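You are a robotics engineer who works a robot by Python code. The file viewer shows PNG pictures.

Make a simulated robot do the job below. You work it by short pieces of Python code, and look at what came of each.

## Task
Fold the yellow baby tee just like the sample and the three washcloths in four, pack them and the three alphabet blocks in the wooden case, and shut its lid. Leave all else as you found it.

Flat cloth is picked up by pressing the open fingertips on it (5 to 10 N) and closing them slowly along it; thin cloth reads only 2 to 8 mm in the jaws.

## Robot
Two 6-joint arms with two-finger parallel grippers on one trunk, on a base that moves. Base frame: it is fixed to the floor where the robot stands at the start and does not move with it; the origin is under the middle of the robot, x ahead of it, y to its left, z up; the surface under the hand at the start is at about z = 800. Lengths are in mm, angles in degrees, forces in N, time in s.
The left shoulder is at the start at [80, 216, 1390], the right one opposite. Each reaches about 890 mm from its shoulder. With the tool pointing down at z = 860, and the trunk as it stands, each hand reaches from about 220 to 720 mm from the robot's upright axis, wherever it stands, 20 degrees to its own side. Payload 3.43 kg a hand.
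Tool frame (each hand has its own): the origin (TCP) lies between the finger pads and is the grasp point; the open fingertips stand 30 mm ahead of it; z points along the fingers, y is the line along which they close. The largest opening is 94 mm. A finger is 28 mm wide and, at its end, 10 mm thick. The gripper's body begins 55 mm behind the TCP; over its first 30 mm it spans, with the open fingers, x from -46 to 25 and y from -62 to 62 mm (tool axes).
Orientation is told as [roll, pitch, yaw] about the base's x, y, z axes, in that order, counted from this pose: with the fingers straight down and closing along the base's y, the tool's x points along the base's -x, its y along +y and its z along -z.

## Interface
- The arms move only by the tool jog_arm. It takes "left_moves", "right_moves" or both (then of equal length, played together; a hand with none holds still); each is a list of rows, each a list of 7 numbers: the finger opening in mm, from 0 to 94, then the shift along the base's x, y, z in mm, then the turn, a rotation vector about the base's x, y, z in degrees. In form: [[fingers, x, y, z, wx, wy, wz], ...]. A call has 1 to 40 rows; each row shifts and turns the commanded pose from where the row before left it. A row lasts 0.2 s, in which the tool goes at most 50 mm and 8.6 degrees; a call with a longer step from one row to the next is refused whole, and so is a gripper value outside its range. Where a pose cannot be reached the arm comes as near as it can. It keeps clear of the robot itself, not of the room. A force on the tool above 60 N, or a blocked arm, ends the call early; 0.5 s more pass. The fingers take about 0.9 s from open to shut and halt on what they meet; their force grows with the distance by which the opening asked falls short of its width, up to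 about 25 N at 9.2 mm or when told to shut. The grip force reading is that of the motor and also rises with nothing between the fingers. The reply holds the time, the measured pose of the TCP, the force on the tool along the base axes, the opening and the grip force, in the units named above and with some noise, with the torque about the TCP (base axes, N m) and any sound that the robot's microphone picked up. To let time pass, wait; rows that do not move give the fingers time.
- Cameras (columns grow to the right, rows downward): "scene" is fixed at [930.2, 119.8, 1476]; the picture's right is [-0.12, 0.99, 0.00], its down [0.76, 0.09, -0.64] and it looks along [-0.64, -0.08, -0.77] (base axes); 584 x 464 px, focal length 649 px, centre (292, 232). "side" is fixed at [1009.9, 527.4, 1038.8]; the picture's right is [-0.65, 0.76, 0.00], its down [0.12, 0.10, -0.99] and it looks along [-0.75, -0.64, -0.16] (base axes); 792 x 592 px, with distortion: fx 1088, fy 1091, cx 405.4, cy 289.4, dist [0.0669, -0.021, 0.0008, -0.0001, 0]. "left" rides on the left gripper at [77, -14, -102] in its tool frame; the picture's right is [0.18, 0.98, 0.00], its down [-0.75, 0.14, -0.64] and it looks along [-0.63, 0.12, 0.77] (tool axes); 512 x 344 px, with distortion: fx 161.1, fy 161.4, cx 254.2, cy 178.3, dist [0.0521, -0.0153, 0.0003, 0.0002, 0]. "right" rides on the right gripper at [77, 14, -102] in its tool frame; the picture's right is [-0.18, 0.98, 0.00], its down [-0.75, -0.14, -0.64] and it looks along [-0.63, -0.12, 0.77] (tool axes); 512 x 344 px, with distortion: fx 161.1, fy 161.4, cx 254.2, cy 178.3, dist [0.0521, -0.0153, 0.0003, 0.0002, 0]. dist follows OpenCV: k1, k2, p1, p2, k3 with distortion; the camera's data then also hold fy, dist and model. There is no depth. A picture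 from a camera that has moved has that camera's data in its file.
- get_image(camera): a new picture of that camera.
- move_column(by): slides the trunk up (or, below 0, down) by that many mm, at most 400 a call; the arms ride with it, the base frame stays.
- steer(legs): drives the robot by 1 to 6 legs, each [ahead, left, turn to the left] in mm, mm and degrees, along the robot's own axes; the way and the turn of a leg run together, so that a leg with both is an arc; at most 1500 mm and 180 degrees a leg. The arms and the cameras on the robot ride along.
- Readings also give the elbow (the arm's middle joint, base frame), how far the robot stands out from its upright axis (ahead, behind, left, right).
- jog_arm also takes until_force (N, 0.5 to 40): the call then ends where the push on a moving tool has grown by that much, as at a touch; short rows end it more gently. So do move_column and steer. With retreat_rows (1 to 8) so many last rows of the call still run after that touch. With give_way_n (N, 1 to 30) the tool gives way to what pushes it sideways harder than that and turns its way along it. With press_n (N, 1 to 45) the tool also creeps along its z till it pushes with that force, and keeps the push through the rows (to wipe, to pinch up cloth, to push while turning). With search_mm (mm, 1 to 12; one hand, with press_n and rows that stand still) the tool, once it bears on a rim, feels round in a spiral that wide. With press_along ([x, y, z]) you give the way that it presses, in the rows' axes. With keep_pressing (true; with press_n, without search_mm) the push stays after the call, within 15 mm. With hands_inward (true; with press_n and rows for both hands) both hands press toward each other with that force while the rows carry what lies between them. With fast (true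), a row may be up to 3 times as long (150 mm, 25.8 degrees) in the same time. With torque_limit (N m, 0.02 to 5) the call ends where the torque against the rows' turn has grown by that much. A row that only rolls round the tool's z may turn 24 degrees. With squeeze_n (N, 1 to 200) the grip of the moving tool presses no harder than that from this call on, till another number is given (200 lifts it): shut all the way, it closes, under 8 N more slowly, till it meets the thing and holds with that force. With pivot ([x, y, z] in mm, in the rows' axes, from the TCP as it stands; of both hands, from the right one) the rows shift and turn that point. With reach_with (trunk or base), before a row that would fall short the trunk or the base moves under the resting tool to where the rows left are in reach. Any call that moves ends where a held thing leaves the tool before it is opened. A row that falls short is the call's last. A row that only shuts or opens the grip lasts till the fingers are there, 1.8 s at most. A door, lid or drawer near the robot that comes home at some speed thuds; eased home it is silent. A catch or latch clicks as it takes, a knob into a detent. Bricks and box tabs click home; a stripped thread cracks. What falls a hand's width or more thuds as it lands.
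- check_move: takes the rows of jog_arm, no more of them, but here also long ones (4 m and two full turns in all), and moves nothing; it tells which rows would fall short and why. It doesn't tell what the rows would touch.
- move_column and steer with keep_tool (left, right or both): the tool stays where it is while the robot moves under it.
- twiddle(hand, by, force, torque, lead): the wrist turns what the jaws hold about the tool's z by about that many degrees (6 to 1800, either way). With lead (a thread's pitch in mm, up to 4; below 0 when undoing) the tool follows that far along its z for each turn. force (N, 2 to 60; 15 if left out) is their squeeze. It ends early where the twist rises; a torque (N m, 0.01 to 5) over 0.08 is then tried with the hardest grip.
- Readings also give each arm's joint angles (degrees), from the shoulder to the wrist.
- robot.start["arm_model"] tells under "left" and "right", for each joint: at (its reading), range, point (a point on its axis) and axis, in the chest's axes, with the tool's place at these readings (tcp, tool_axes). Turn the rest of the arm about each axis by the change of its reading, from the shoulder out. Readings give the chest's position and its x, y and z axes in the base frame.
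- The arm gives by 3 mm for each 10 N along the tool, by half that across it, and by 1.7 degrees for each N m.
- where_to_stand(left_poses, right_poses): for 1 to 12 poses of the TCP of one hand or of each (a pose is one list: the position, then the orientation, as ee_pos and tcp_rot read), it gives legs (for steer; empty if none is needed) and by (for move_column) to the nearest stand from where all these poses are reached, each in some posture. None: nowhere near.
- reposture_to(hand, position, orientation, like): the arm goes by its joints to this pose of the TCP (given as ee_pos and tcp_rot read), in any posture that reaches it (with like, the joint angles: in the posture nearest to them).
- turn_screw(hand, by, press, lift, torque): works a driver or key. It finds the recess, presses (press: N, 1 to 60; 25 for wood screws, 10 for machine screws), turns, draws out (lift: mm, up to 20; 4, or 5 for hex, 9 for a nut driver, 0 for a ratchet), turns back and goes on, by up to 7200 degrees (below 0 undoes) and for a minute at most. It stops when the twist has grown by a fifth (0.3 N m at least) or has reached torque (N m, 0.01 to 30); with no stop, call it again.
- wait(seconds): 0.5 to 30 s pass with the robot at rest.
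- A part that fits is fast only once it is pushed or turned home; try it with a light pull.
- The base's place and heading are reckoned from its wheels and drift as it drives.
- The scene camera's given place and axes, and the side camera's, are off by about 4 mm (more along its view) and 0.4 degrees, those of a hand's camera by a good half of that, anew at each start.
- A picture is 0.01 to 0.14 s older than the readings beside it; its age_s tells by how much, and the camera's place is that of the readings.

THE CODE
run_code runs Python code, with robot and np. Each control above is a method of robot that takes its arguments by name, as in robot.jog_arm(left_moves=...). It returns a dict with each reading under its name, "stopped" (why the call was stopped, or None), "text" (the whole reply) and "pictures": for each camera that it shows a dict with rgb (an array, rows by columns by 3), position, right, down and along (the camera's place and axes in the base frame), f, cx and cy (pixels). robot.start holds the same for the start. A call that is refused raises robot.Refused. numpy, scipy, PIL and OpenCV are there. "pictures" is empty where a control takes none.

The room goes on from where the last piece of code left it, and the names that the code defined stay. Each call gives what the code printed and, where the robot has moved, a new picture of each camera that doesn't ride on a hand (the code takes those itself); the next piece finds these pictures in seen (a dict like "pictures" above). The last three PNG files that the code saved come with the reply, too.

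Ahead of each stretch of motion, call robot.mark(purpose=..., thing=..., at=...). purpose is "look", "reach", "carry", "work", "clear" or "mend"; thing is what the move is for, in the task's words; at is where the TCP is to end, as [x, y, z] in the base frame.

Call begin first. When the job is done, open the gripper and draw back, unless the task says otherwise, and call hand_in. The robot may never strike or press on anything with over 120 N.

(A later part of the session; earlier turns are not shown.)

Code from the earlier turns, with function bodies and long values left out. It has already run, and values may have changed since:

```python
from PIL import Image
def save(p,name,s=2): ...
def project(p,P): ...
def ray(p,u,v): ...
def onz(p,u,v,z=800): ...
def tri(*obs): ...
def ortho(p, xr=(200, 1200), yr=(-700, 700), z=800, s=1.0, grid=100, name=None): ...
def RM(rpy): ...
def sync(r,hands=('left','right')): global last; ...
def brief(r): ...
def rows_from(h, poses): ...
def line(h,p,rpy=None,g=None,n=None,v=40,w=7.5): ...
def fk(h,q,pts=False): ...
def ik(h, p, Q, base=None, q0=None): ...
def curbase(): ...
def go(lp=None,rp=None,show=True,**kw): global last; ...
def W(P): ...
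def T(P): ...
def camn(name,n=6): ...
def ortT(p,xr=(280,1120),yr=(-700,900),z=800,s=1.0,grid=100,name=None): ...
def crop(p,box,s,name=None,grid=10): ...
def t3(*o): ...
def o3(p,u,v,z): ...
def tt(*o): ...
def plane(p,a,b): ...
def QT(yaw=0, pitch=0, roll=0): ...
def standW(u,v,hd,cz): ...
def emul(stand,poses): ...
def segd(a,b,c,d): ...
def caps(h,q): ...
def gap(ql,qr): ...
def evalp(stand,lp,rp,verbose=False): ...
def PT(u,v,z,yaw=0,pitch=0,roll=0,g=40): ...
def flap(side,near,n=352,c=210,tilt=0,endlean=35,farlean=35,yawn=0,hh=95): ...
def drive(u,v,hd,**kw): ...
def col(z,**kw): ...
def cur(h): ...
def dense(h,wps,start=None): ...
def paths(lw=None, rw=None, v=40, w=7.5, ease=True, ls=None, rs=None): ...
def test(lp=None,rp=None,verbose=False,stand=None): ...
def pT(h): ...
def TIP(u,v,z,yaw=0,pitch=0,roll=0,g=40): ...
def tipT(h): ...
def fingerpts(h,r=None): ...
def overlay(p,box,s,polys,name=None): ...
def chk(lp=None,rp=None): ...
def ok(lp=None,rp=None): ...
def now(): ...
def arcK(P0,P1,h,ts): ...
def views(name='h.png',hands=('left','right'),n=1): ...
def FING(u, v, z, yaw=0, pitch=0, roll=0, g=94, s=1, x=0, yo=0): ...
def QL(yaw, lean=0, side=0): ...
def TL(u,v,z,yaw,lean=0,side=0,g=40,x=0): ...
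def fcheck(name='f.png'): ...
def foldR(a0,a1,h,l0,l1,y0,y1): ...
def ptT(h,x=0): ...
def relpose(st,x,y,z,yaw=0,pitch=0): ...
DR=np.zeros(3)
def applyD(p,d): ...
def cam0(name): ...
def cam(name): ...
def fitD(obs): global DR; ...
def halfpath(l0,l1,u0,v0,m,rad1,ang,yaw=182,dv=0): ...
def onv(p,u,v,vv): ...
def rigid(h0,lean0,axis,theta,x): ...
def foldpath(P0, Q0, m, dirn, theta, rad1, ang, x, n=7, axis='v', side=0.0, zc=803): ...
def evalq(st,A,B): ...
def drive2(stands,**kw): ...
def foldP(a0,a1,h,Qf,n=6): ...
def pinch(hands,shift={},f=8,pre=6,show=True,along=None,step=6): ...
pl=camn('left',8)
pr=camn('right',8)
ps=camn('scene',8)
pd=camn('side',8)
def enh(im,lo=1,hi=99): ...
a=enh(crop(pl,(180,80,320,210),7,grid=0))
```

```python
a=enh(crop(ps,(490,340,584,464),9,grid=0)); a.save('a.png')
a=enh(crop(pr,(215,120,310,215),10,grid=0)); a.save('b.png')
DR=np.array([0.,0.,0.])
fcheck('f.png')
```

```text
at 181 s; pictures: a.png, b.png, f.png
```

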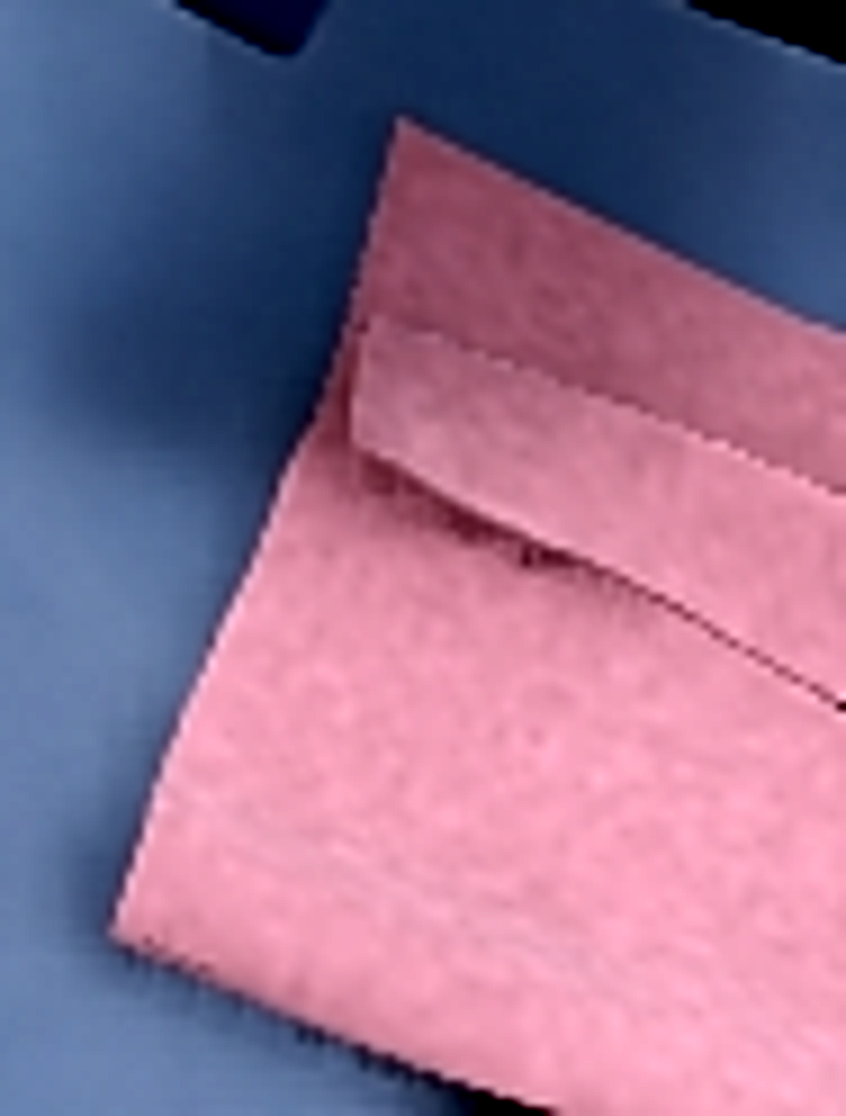

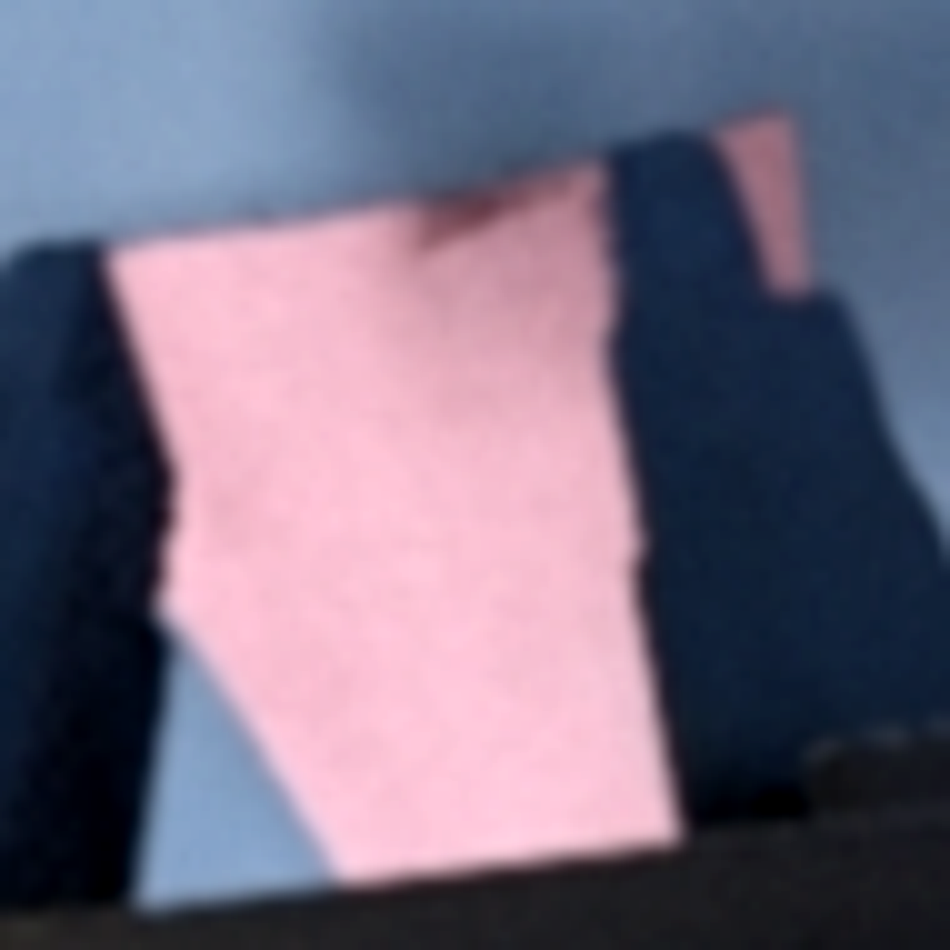

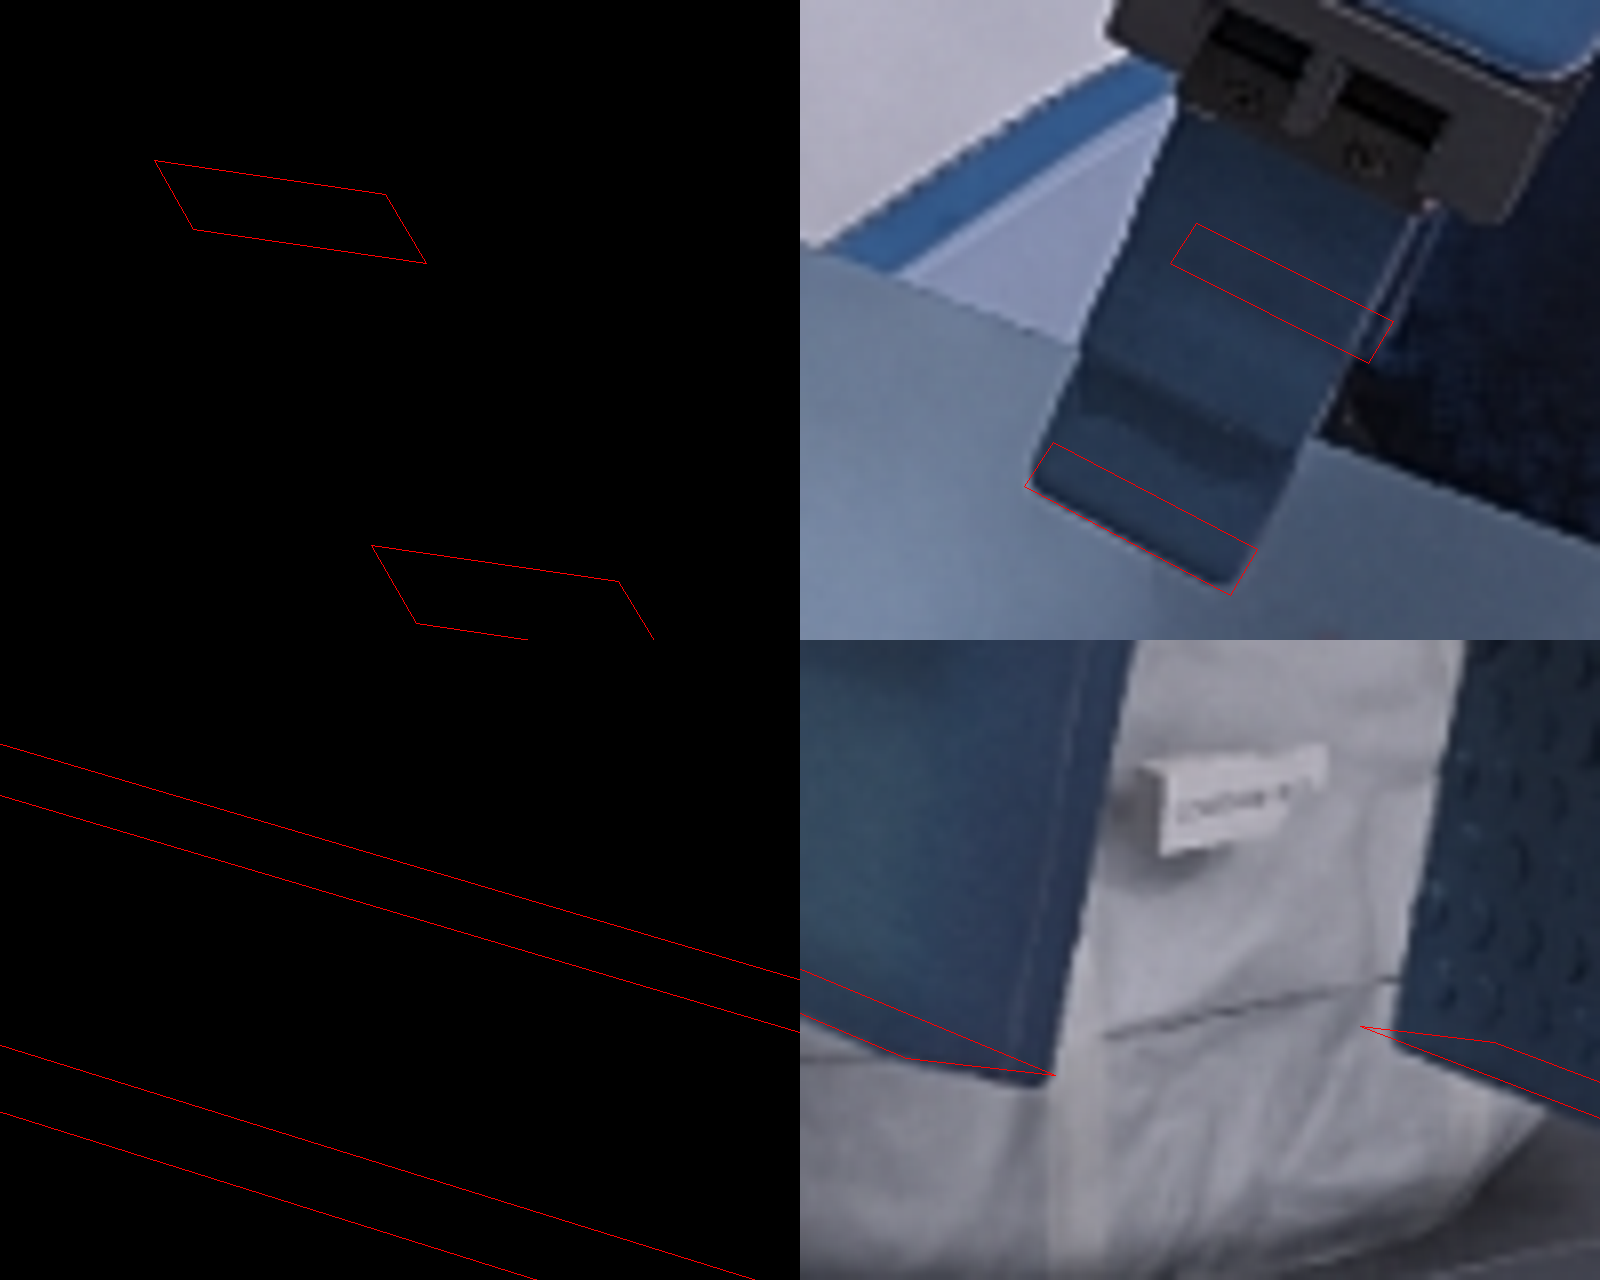

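```python
pl=camn('left',8); pr=camn('right',8); ps=camn('scene',8)
def px(box,s,x,y): return (box[0]+x/s-.5,box[1]+y/s-.5)
bs=(490,340);br=(215,120);bl=(180,80)
print('cuff corner',tt((ps,*px(bs,9,352,437)),(pr,*px(br,10,420,258))))
print('near corner',tt((ps,*px(bs,9,402,118)),(pr,*px(br,10,793,112))))
print('far corner',tt((ps,*px(bs,9,112,935)),(pr,*px(br,10,105,255))))
for nm,(x,y),z in[('near',(402,118),802),('bend',(372,315),806),('bend2',(846,495),806),('edge',(352,437),812),('edge2',(600,570),807),('edge3',(846,705),807),('far',(112,935),805),('far2',(540,1110),805)]:
    print(nm,np.round(T(onz(ps,*px(bs,9,x,y),z))))
for nm,(x,y),z in[('near',(316,72),802),('bend',(478,195),806),('edge',(590,255),810),('edge2',(470,450),807),('bend2',(385,370),806),('far',(845,382),805),('far2',(480,855),805),('near2',(60,795),802)]:
    print('L',nm,np.round(T(onz(pl,*px(bl,7,x,y),z))))
im=Image.new('RGB',(1500,1000))
for i,p in enumerate((pl,pr,ps)):
    o=ortT(p,(340,540),(480,790),z=804,s=2.4,grid=20); im.paste(o,(750*(i%2),500*(i//2)))
im.save('a.png')
```

```text
cuff corner (array([423., 515., 811.]), [0.4, 0.4])
near corner (array([368., 512., 801.]), [0.3, 0.3])
far corner (array([485., 511., 787.]), [2.7, 2.7])
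near [369. 512. 802.]
bend [402. 515. 806.]
bend2 [400. 573. 806.]
edge [423. 516. 812.]
edge2 [424. 547. 807.]
edge3 [429. 578. 807.]
far [495. 506. 805.]
far2 [493. 555. 805.]
L near [368. 758. 802.]
L bend [400. 755. 806.]
L edge [423. 756. 810.]
L edge2 [424. 708. 807.]
L bend2 [400. 717. 806.]
L far [491. 756. 805.]
L far2 [498. 581. 805.]
L near2 [378. 567. 802.]
at 181 s; pictures: a.png
```

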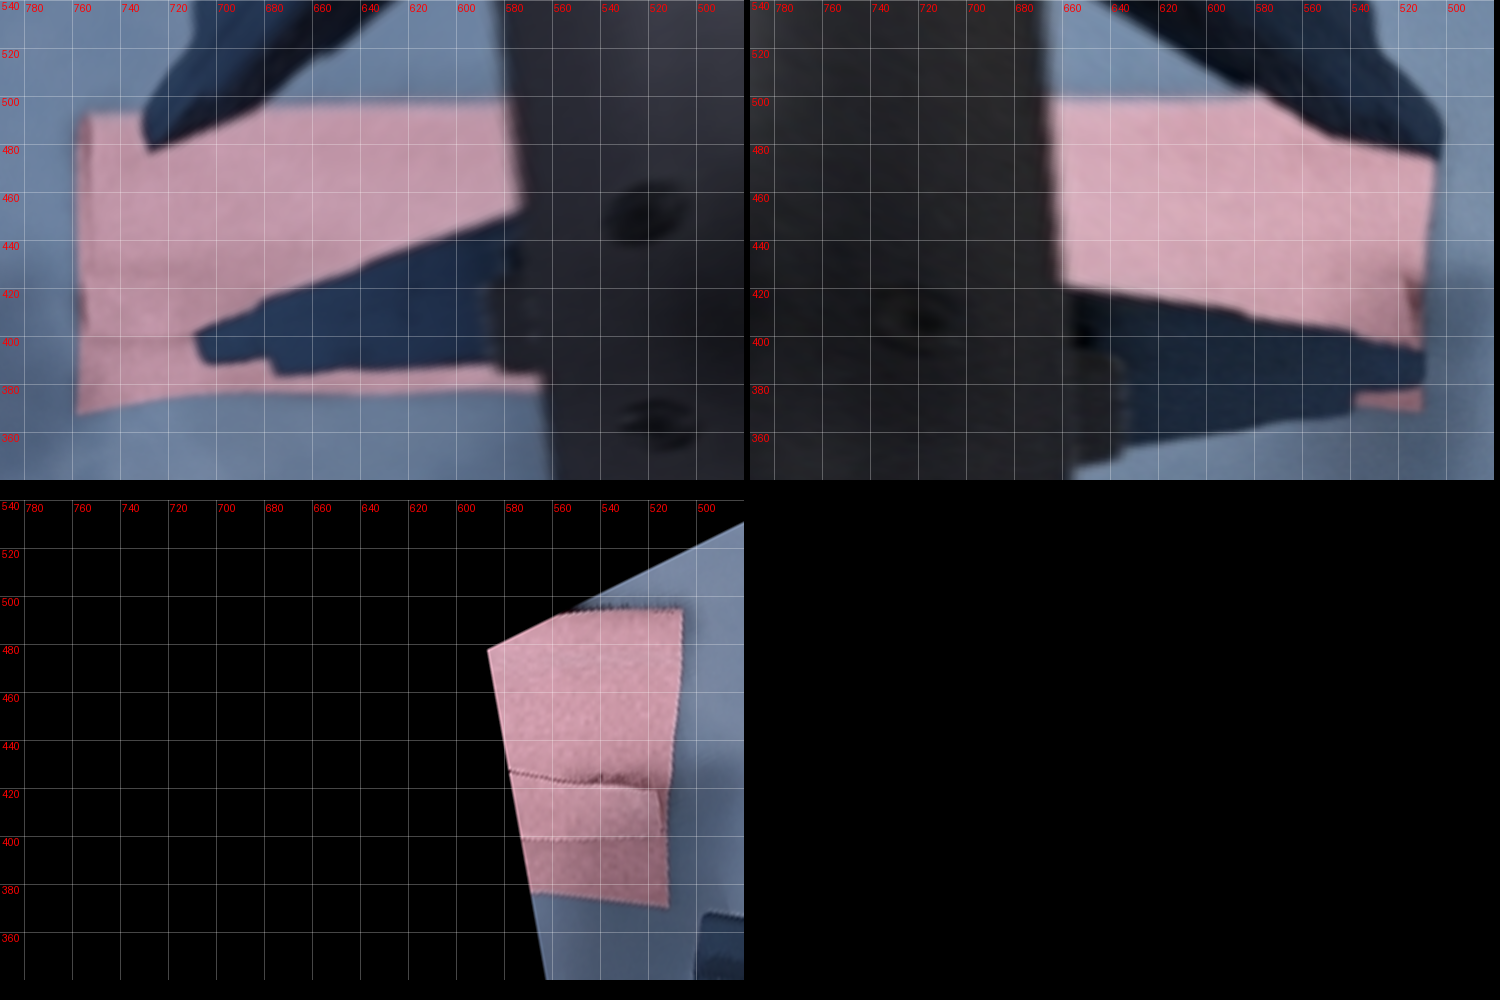

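```python
def shov(v,yaw,s,pitch=18,g=60):
    A=[FING(436,v,850,yaw,pitch-6,0,g,s),FING(433,v,806.5,yaw,pitch,0,g,s)]
    B=[FING(u,v,z,yaw,pitch,0,g,s) for u,z in[(420,806.5),(414,812),(405,818),(393,820),(379,817),(366,818)]]
    return A,B
LA,LB=shov(745,-90,1); RA,RB=shov(524,90,-1)
lp,rp=paths(LA,RA,v=30); print(ok(lp,rp))
lp2,rp2=paths(LB,RB,v=7,ls=LA[-1],rs=RA[-1]); print(len(lp2)); print(ok(lp+lp2,rp+rp2))
print(np.round(ik('left',*LB[-1][:2])[0]),np.round(ik('right',*RB[-1][:2])[0]))
```

```text
rows 7 ik err 18.8 gap 124 [(3, 8, 10), (4, 17, 19), (5, 11, 13), (6, 5, 7)]
left hand would fall short: row 4, 5 (row 4: joint 5 at its end (1 is at the shoulder); short by 4.0 mm and 4.0 degrees; the last pose is in reach with the trunk moved by 50.0 mm; with reach_with the robot looks for a place from which the rows are in reach)
right hand would fall short: row 4, 5 (row 4: joint 5 at its end (1 is at the shoulder); short by 5.0 mm and 3.0 degrees; the last pose is in reach with the trunk moved by 50.0 mm; with reach_with the robot looks for a place from which the rows are in reach)
False
12
rows 19 ik err 18.8 gap 124 [(3, 8, 10), (4, 17, 19), (5, 11, 13), (6, 5, 7), (7, 5, 7), (8, 6, 8), (9, 8, 9), (10, 12, 13), (11, 15, 16), (12, 16, 18), (13, 17, 19), (14, 17, 18), (15, 16, 17), (16, 15, 16), (17, 15, 16), (18, 16, 16)]
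left hand would fall short: row 4, 5 (row 4: joint 5 at its end (1 is at the shoulder); short by 4.0 mm and 4.0 degrees; the last pose is in reach with the trunk moved by 50.0 mm; with reach_with the robot looks for a place from which the rows are in reach)
right hand would fall short: row 4, 5 (row 4: joint 5 at its end (1 is at the shoulder); short by 5.0 mm and 3.0 degrees; the last pose is in reach with the trunk moved by 50.0 mm; with reach_with the robot looks for a place from which the rows are in reach)
False
[ -22.   -6.    0.  107.    7. -115.  -67.] [ -17.   -8.    0.  109.    6. -115.  -70.]
at 181 s; pictures: scene, side
```

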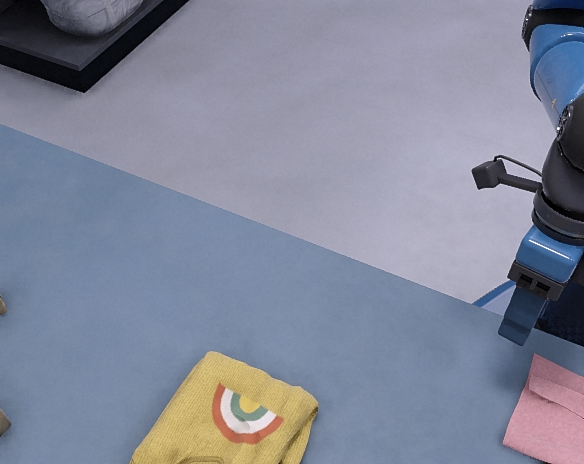

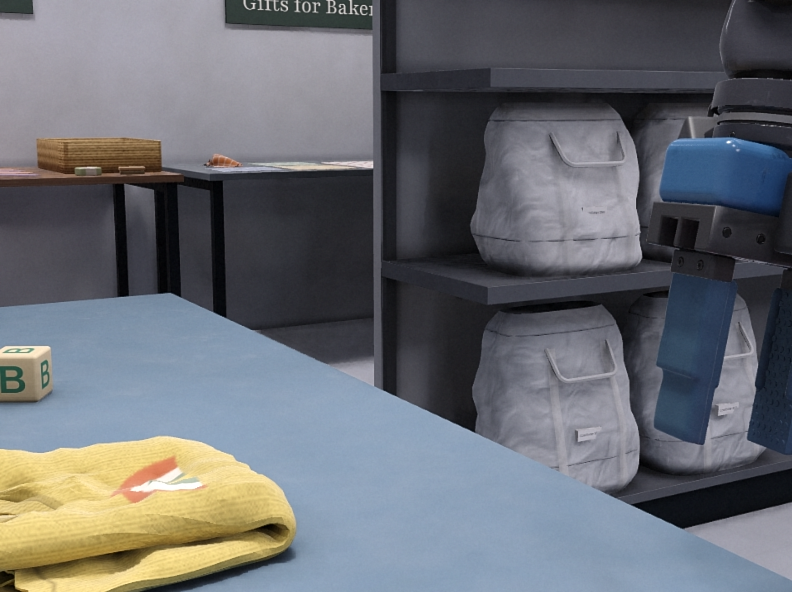

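```python
def shov(v,yaw,s,g=66):
    A=[FING(436,v,845,yaw,4,0,g,s),FING(433,v,806.3,yaw,13,0,g,s)]
    B=[FING(u,v,z,yaw,p,0,g,s) for u,z,p in[(420,806.3,13),(414,812,12),(405,818,11),(393,820,10),(379,817,9),(366,818,8)]]
    return A,B
LA,LB=shov(745,-90,1); RA,RB=shov(524,90,-1)
lp,rp=paths(LA,RA,v=26)
lp2,rp2=paths(LB,RB,v=7,ls=LA[-1],rs=RA[-1])
if ok(lp+lp2,rp+rp2):
    robot.mark(purpose='mend',thing='pink washcloth',at=RA[-1][0].tolist())
    go(lp,rp)
    pl=camn('left',4); pr=camn('right',4); ps=camn('scene',4)
    views('h.png',n=4); enh(crop(ps,(484,320,584,464),7,grid=0)).save('a.png')
```

```text
rows 18 ik err 0.0 gap 125 []
t 182.9 stopped None base [242.9, 592.4, -18.2] chest [242.4, 594.4, 1384.7]
  left [632.0, 566.7, 841.6] [-13.1, 0.2, -109.9] F [0.8, 1.5, 5.7] w 65.7 gf 0.1 q [-19.2, 1.3, 0.0, 98.5, 4.2, -112.4, -71.0]
  right [557.6, 358.8, 841.2] [13.2, 0.3, 70.5] F [-0.8, -2.4, 5.1] w 65.7 gf 0.0 q [-15.2, -0.6, 0.0, 100.6, 3.7, -112.7, -72.7]
at 183 s; pictures: scene, side, h.png, a.png
```

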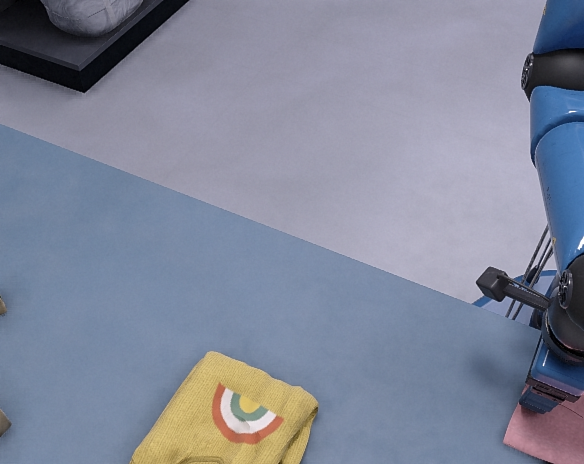

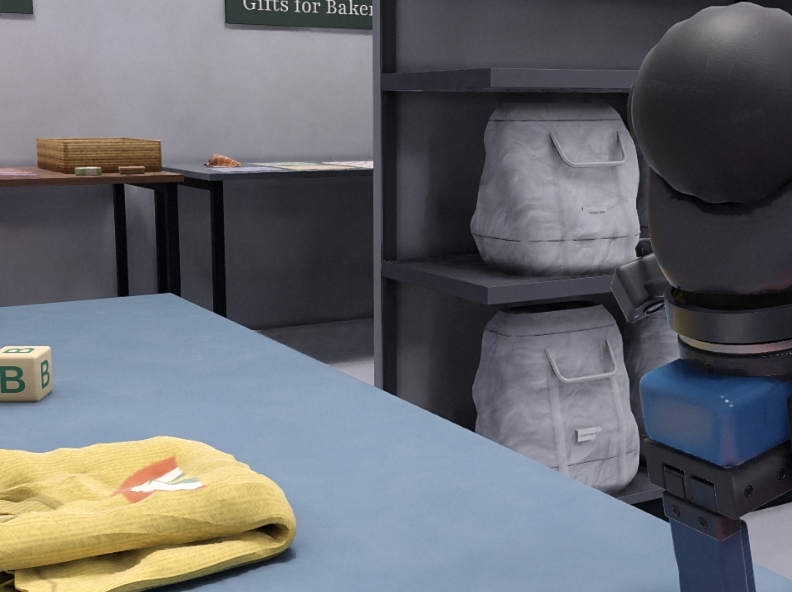

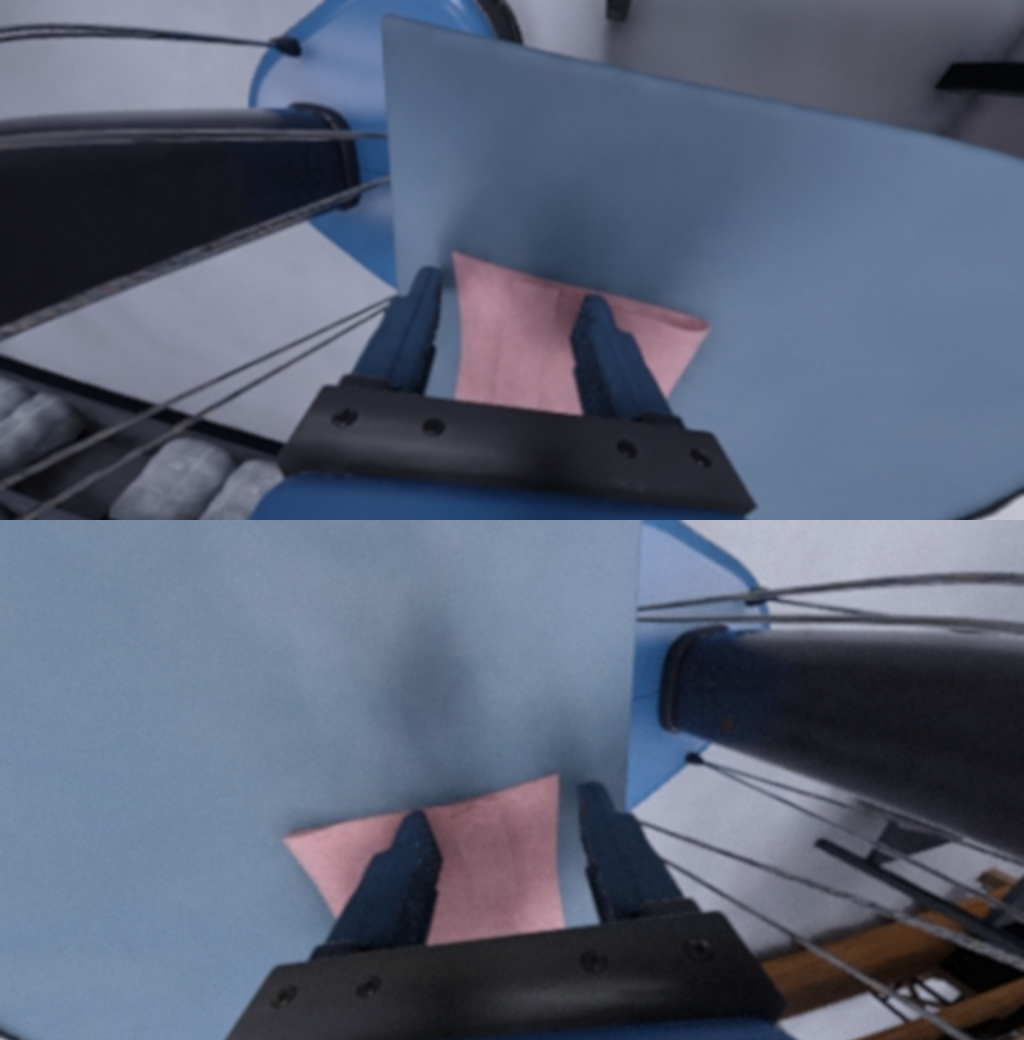

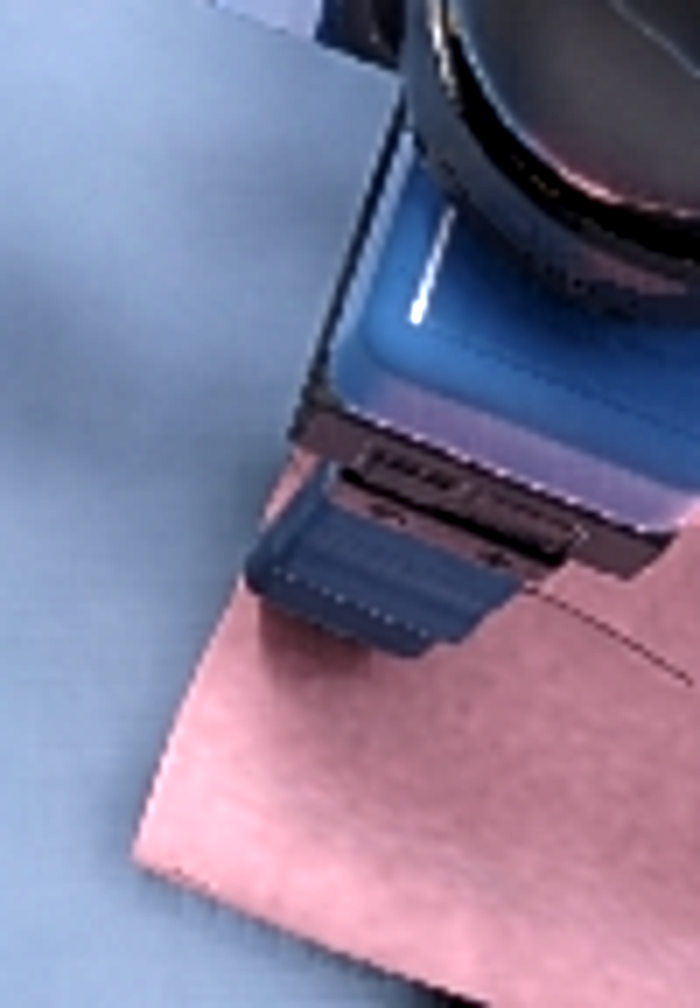

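```python
im=Image.new('RGB',(1400,1400))
pl=camn('left',10); pr=camn('right',10)
im.paste(enh(crop(pl,(215,120,355,190),10,grid=0),20,99.5),(0,0))
im.paste(enh(crop(pr,(150,120,290,190),10,grid=0),20,99.5),(0,700))
im.save('a.png')
```

```text
at 183 s; pictures: a.png
```

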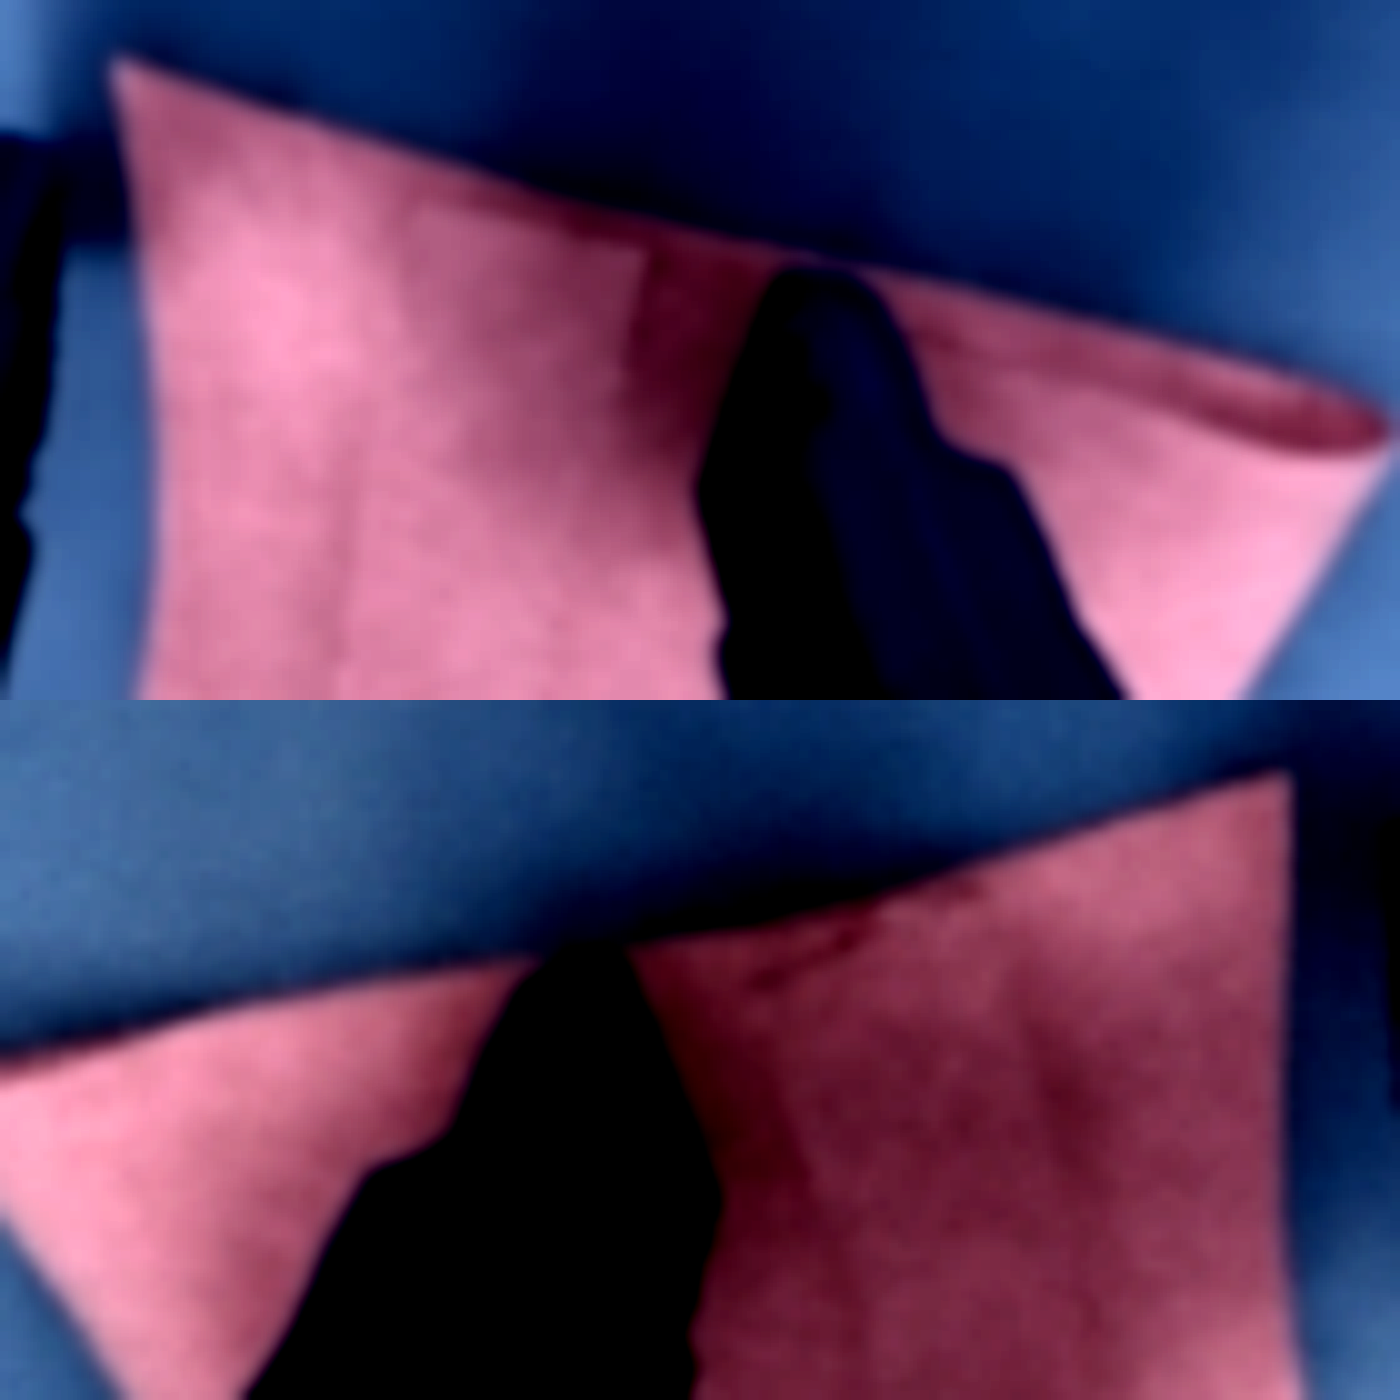

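```python
def shovB(v,yaw,s,g=66):
    return [FING(u,v,z,yaw,p,0,g,s) for u,z,p in[(426,807,13),(419,807.5,13),(413,812.5,12),(404,818,11),(392,820,10),(378,817,9),(364,818,8),(356,835,4)]]
lp2,rp2=paths(shovB(745,-90,1),shovB(524,90,-1),v=8)
if ok(lp2,rp2):
    robot.mark(purpose='mend',thing='pink washcloth',at=rp2[-1][0].tolist())
    go(lp2,rp2)
    views('h.png',n=4); ps=camn('scene',4); enh(crop(ps,(484,320,584,464),7,grid=0)).save('a.png')
```

```text
rows 13 ik err 0.0 gap 125 []
t 186.0 stopped None base [243.0, 592.4, -18.2] chest [244.1, 593.7, 1384.6]
  left [554.8, 594.6, 863.9] [-4.7, 0.1, -109.5] F [-0.3, 0.1, 0.7] w 66.0 gf 0.0 q [-26.8, -14.9, 0.0, 119.4, 2.0, -108.8, -63.6]
  right [480.2, 385.9, 863.4] [4.8, 0.0, 70.4] F [-0.3, 0.3, 1.6] w 66.0 gf 0.0 q [-22.4, -17.1, 0.0, 121.1, 2.0, -108.3, -66.1]
at 186 s; pictures: scene, side, h.png, a.png
```

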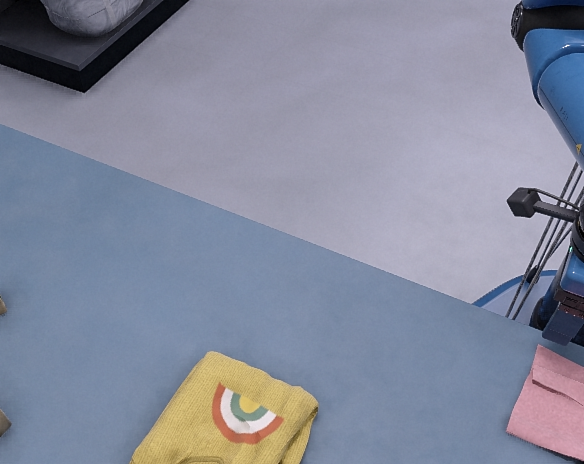

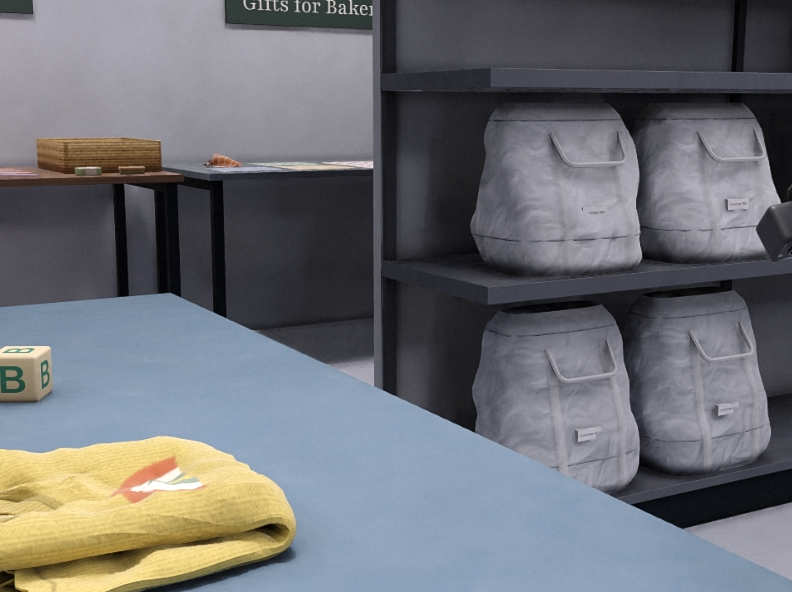

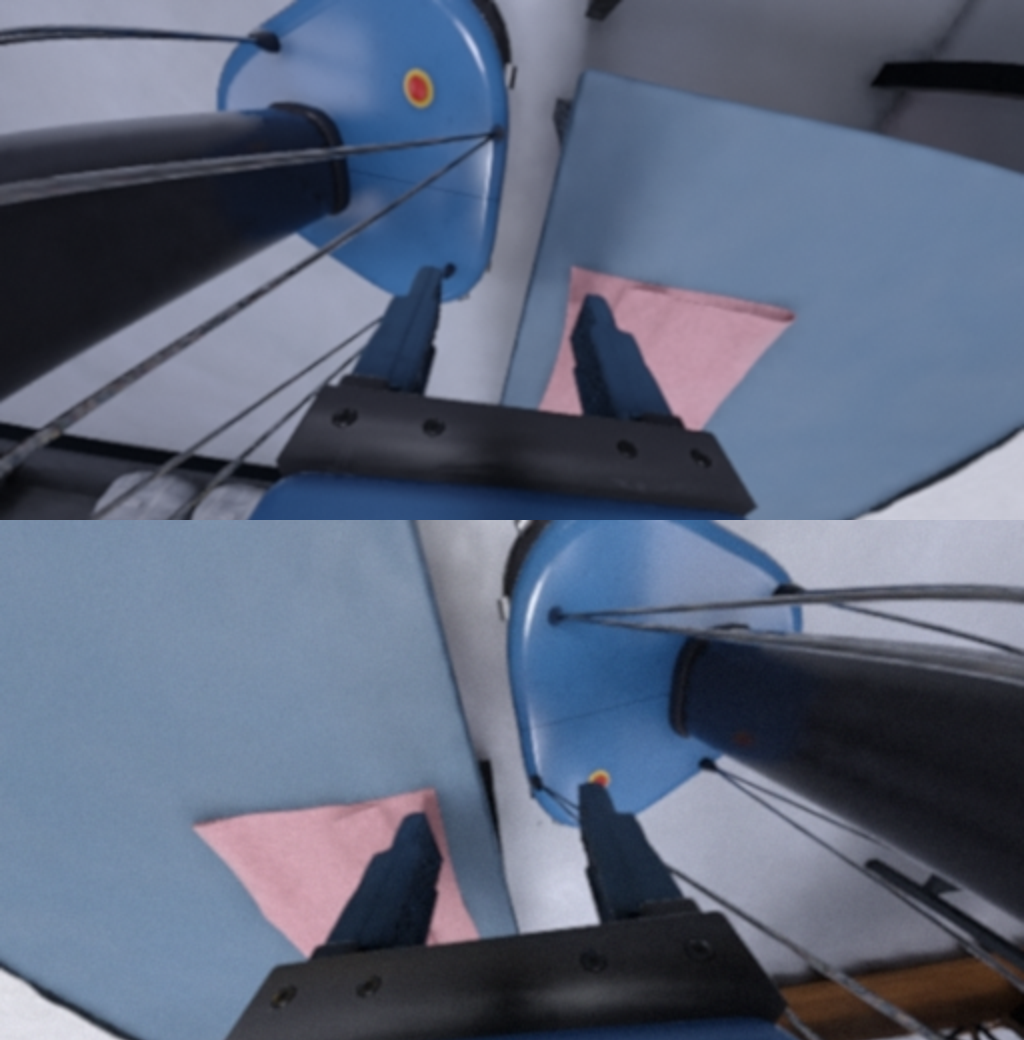

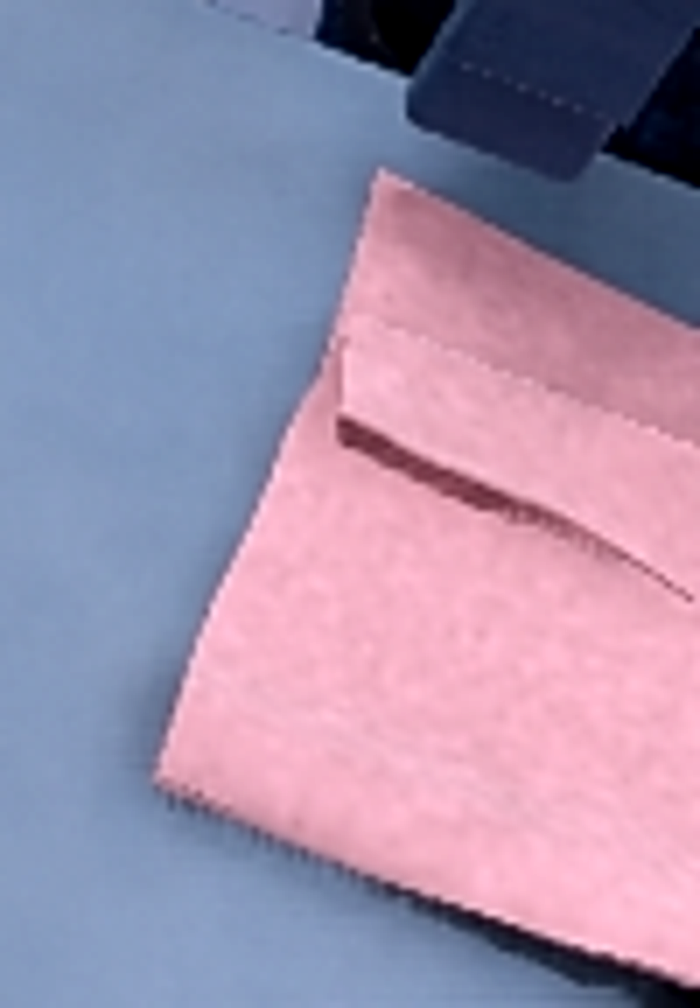

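```python
im=Image.new('RGB',(1400,1400))
pl=camn('left',16); pr=camn('right',16); ps=camn('scene',8)
def genh(im,lo=30,hi=99.5):
    a=np.array(im).astype(float)[:,:,0]; l,h=np.percentile(a,lo),np.percentile(a,hi)
    return Image.fromarray(np.clip((a-l)/(h-l)*255,0,255).astype(np.uint8)).convert('RGB')
im.paste(genh(crop(pl,(275,125,405,190),10,grid=0),55),(0,0))
im.paste(genh(crop(pr,(90,125,230,190),10,grid=0),55),(0,700))
im.save('a.png')
genh(crop(ps,(510,338,584,410),16,grid=0),30).save('b.png')
im=Image.new('RGB',(1500,1000))
for i,p in enumerate((pl,pr,ps)):
    o=ortT(p,(330,530),(480,790),z=805,s=2.4,grid=20); im.paste(o,(750*(i%2),500*(i//2)))
im.save('c.png')
```

```text
at 186 s; pictures: a.png, b.png, c.png
```

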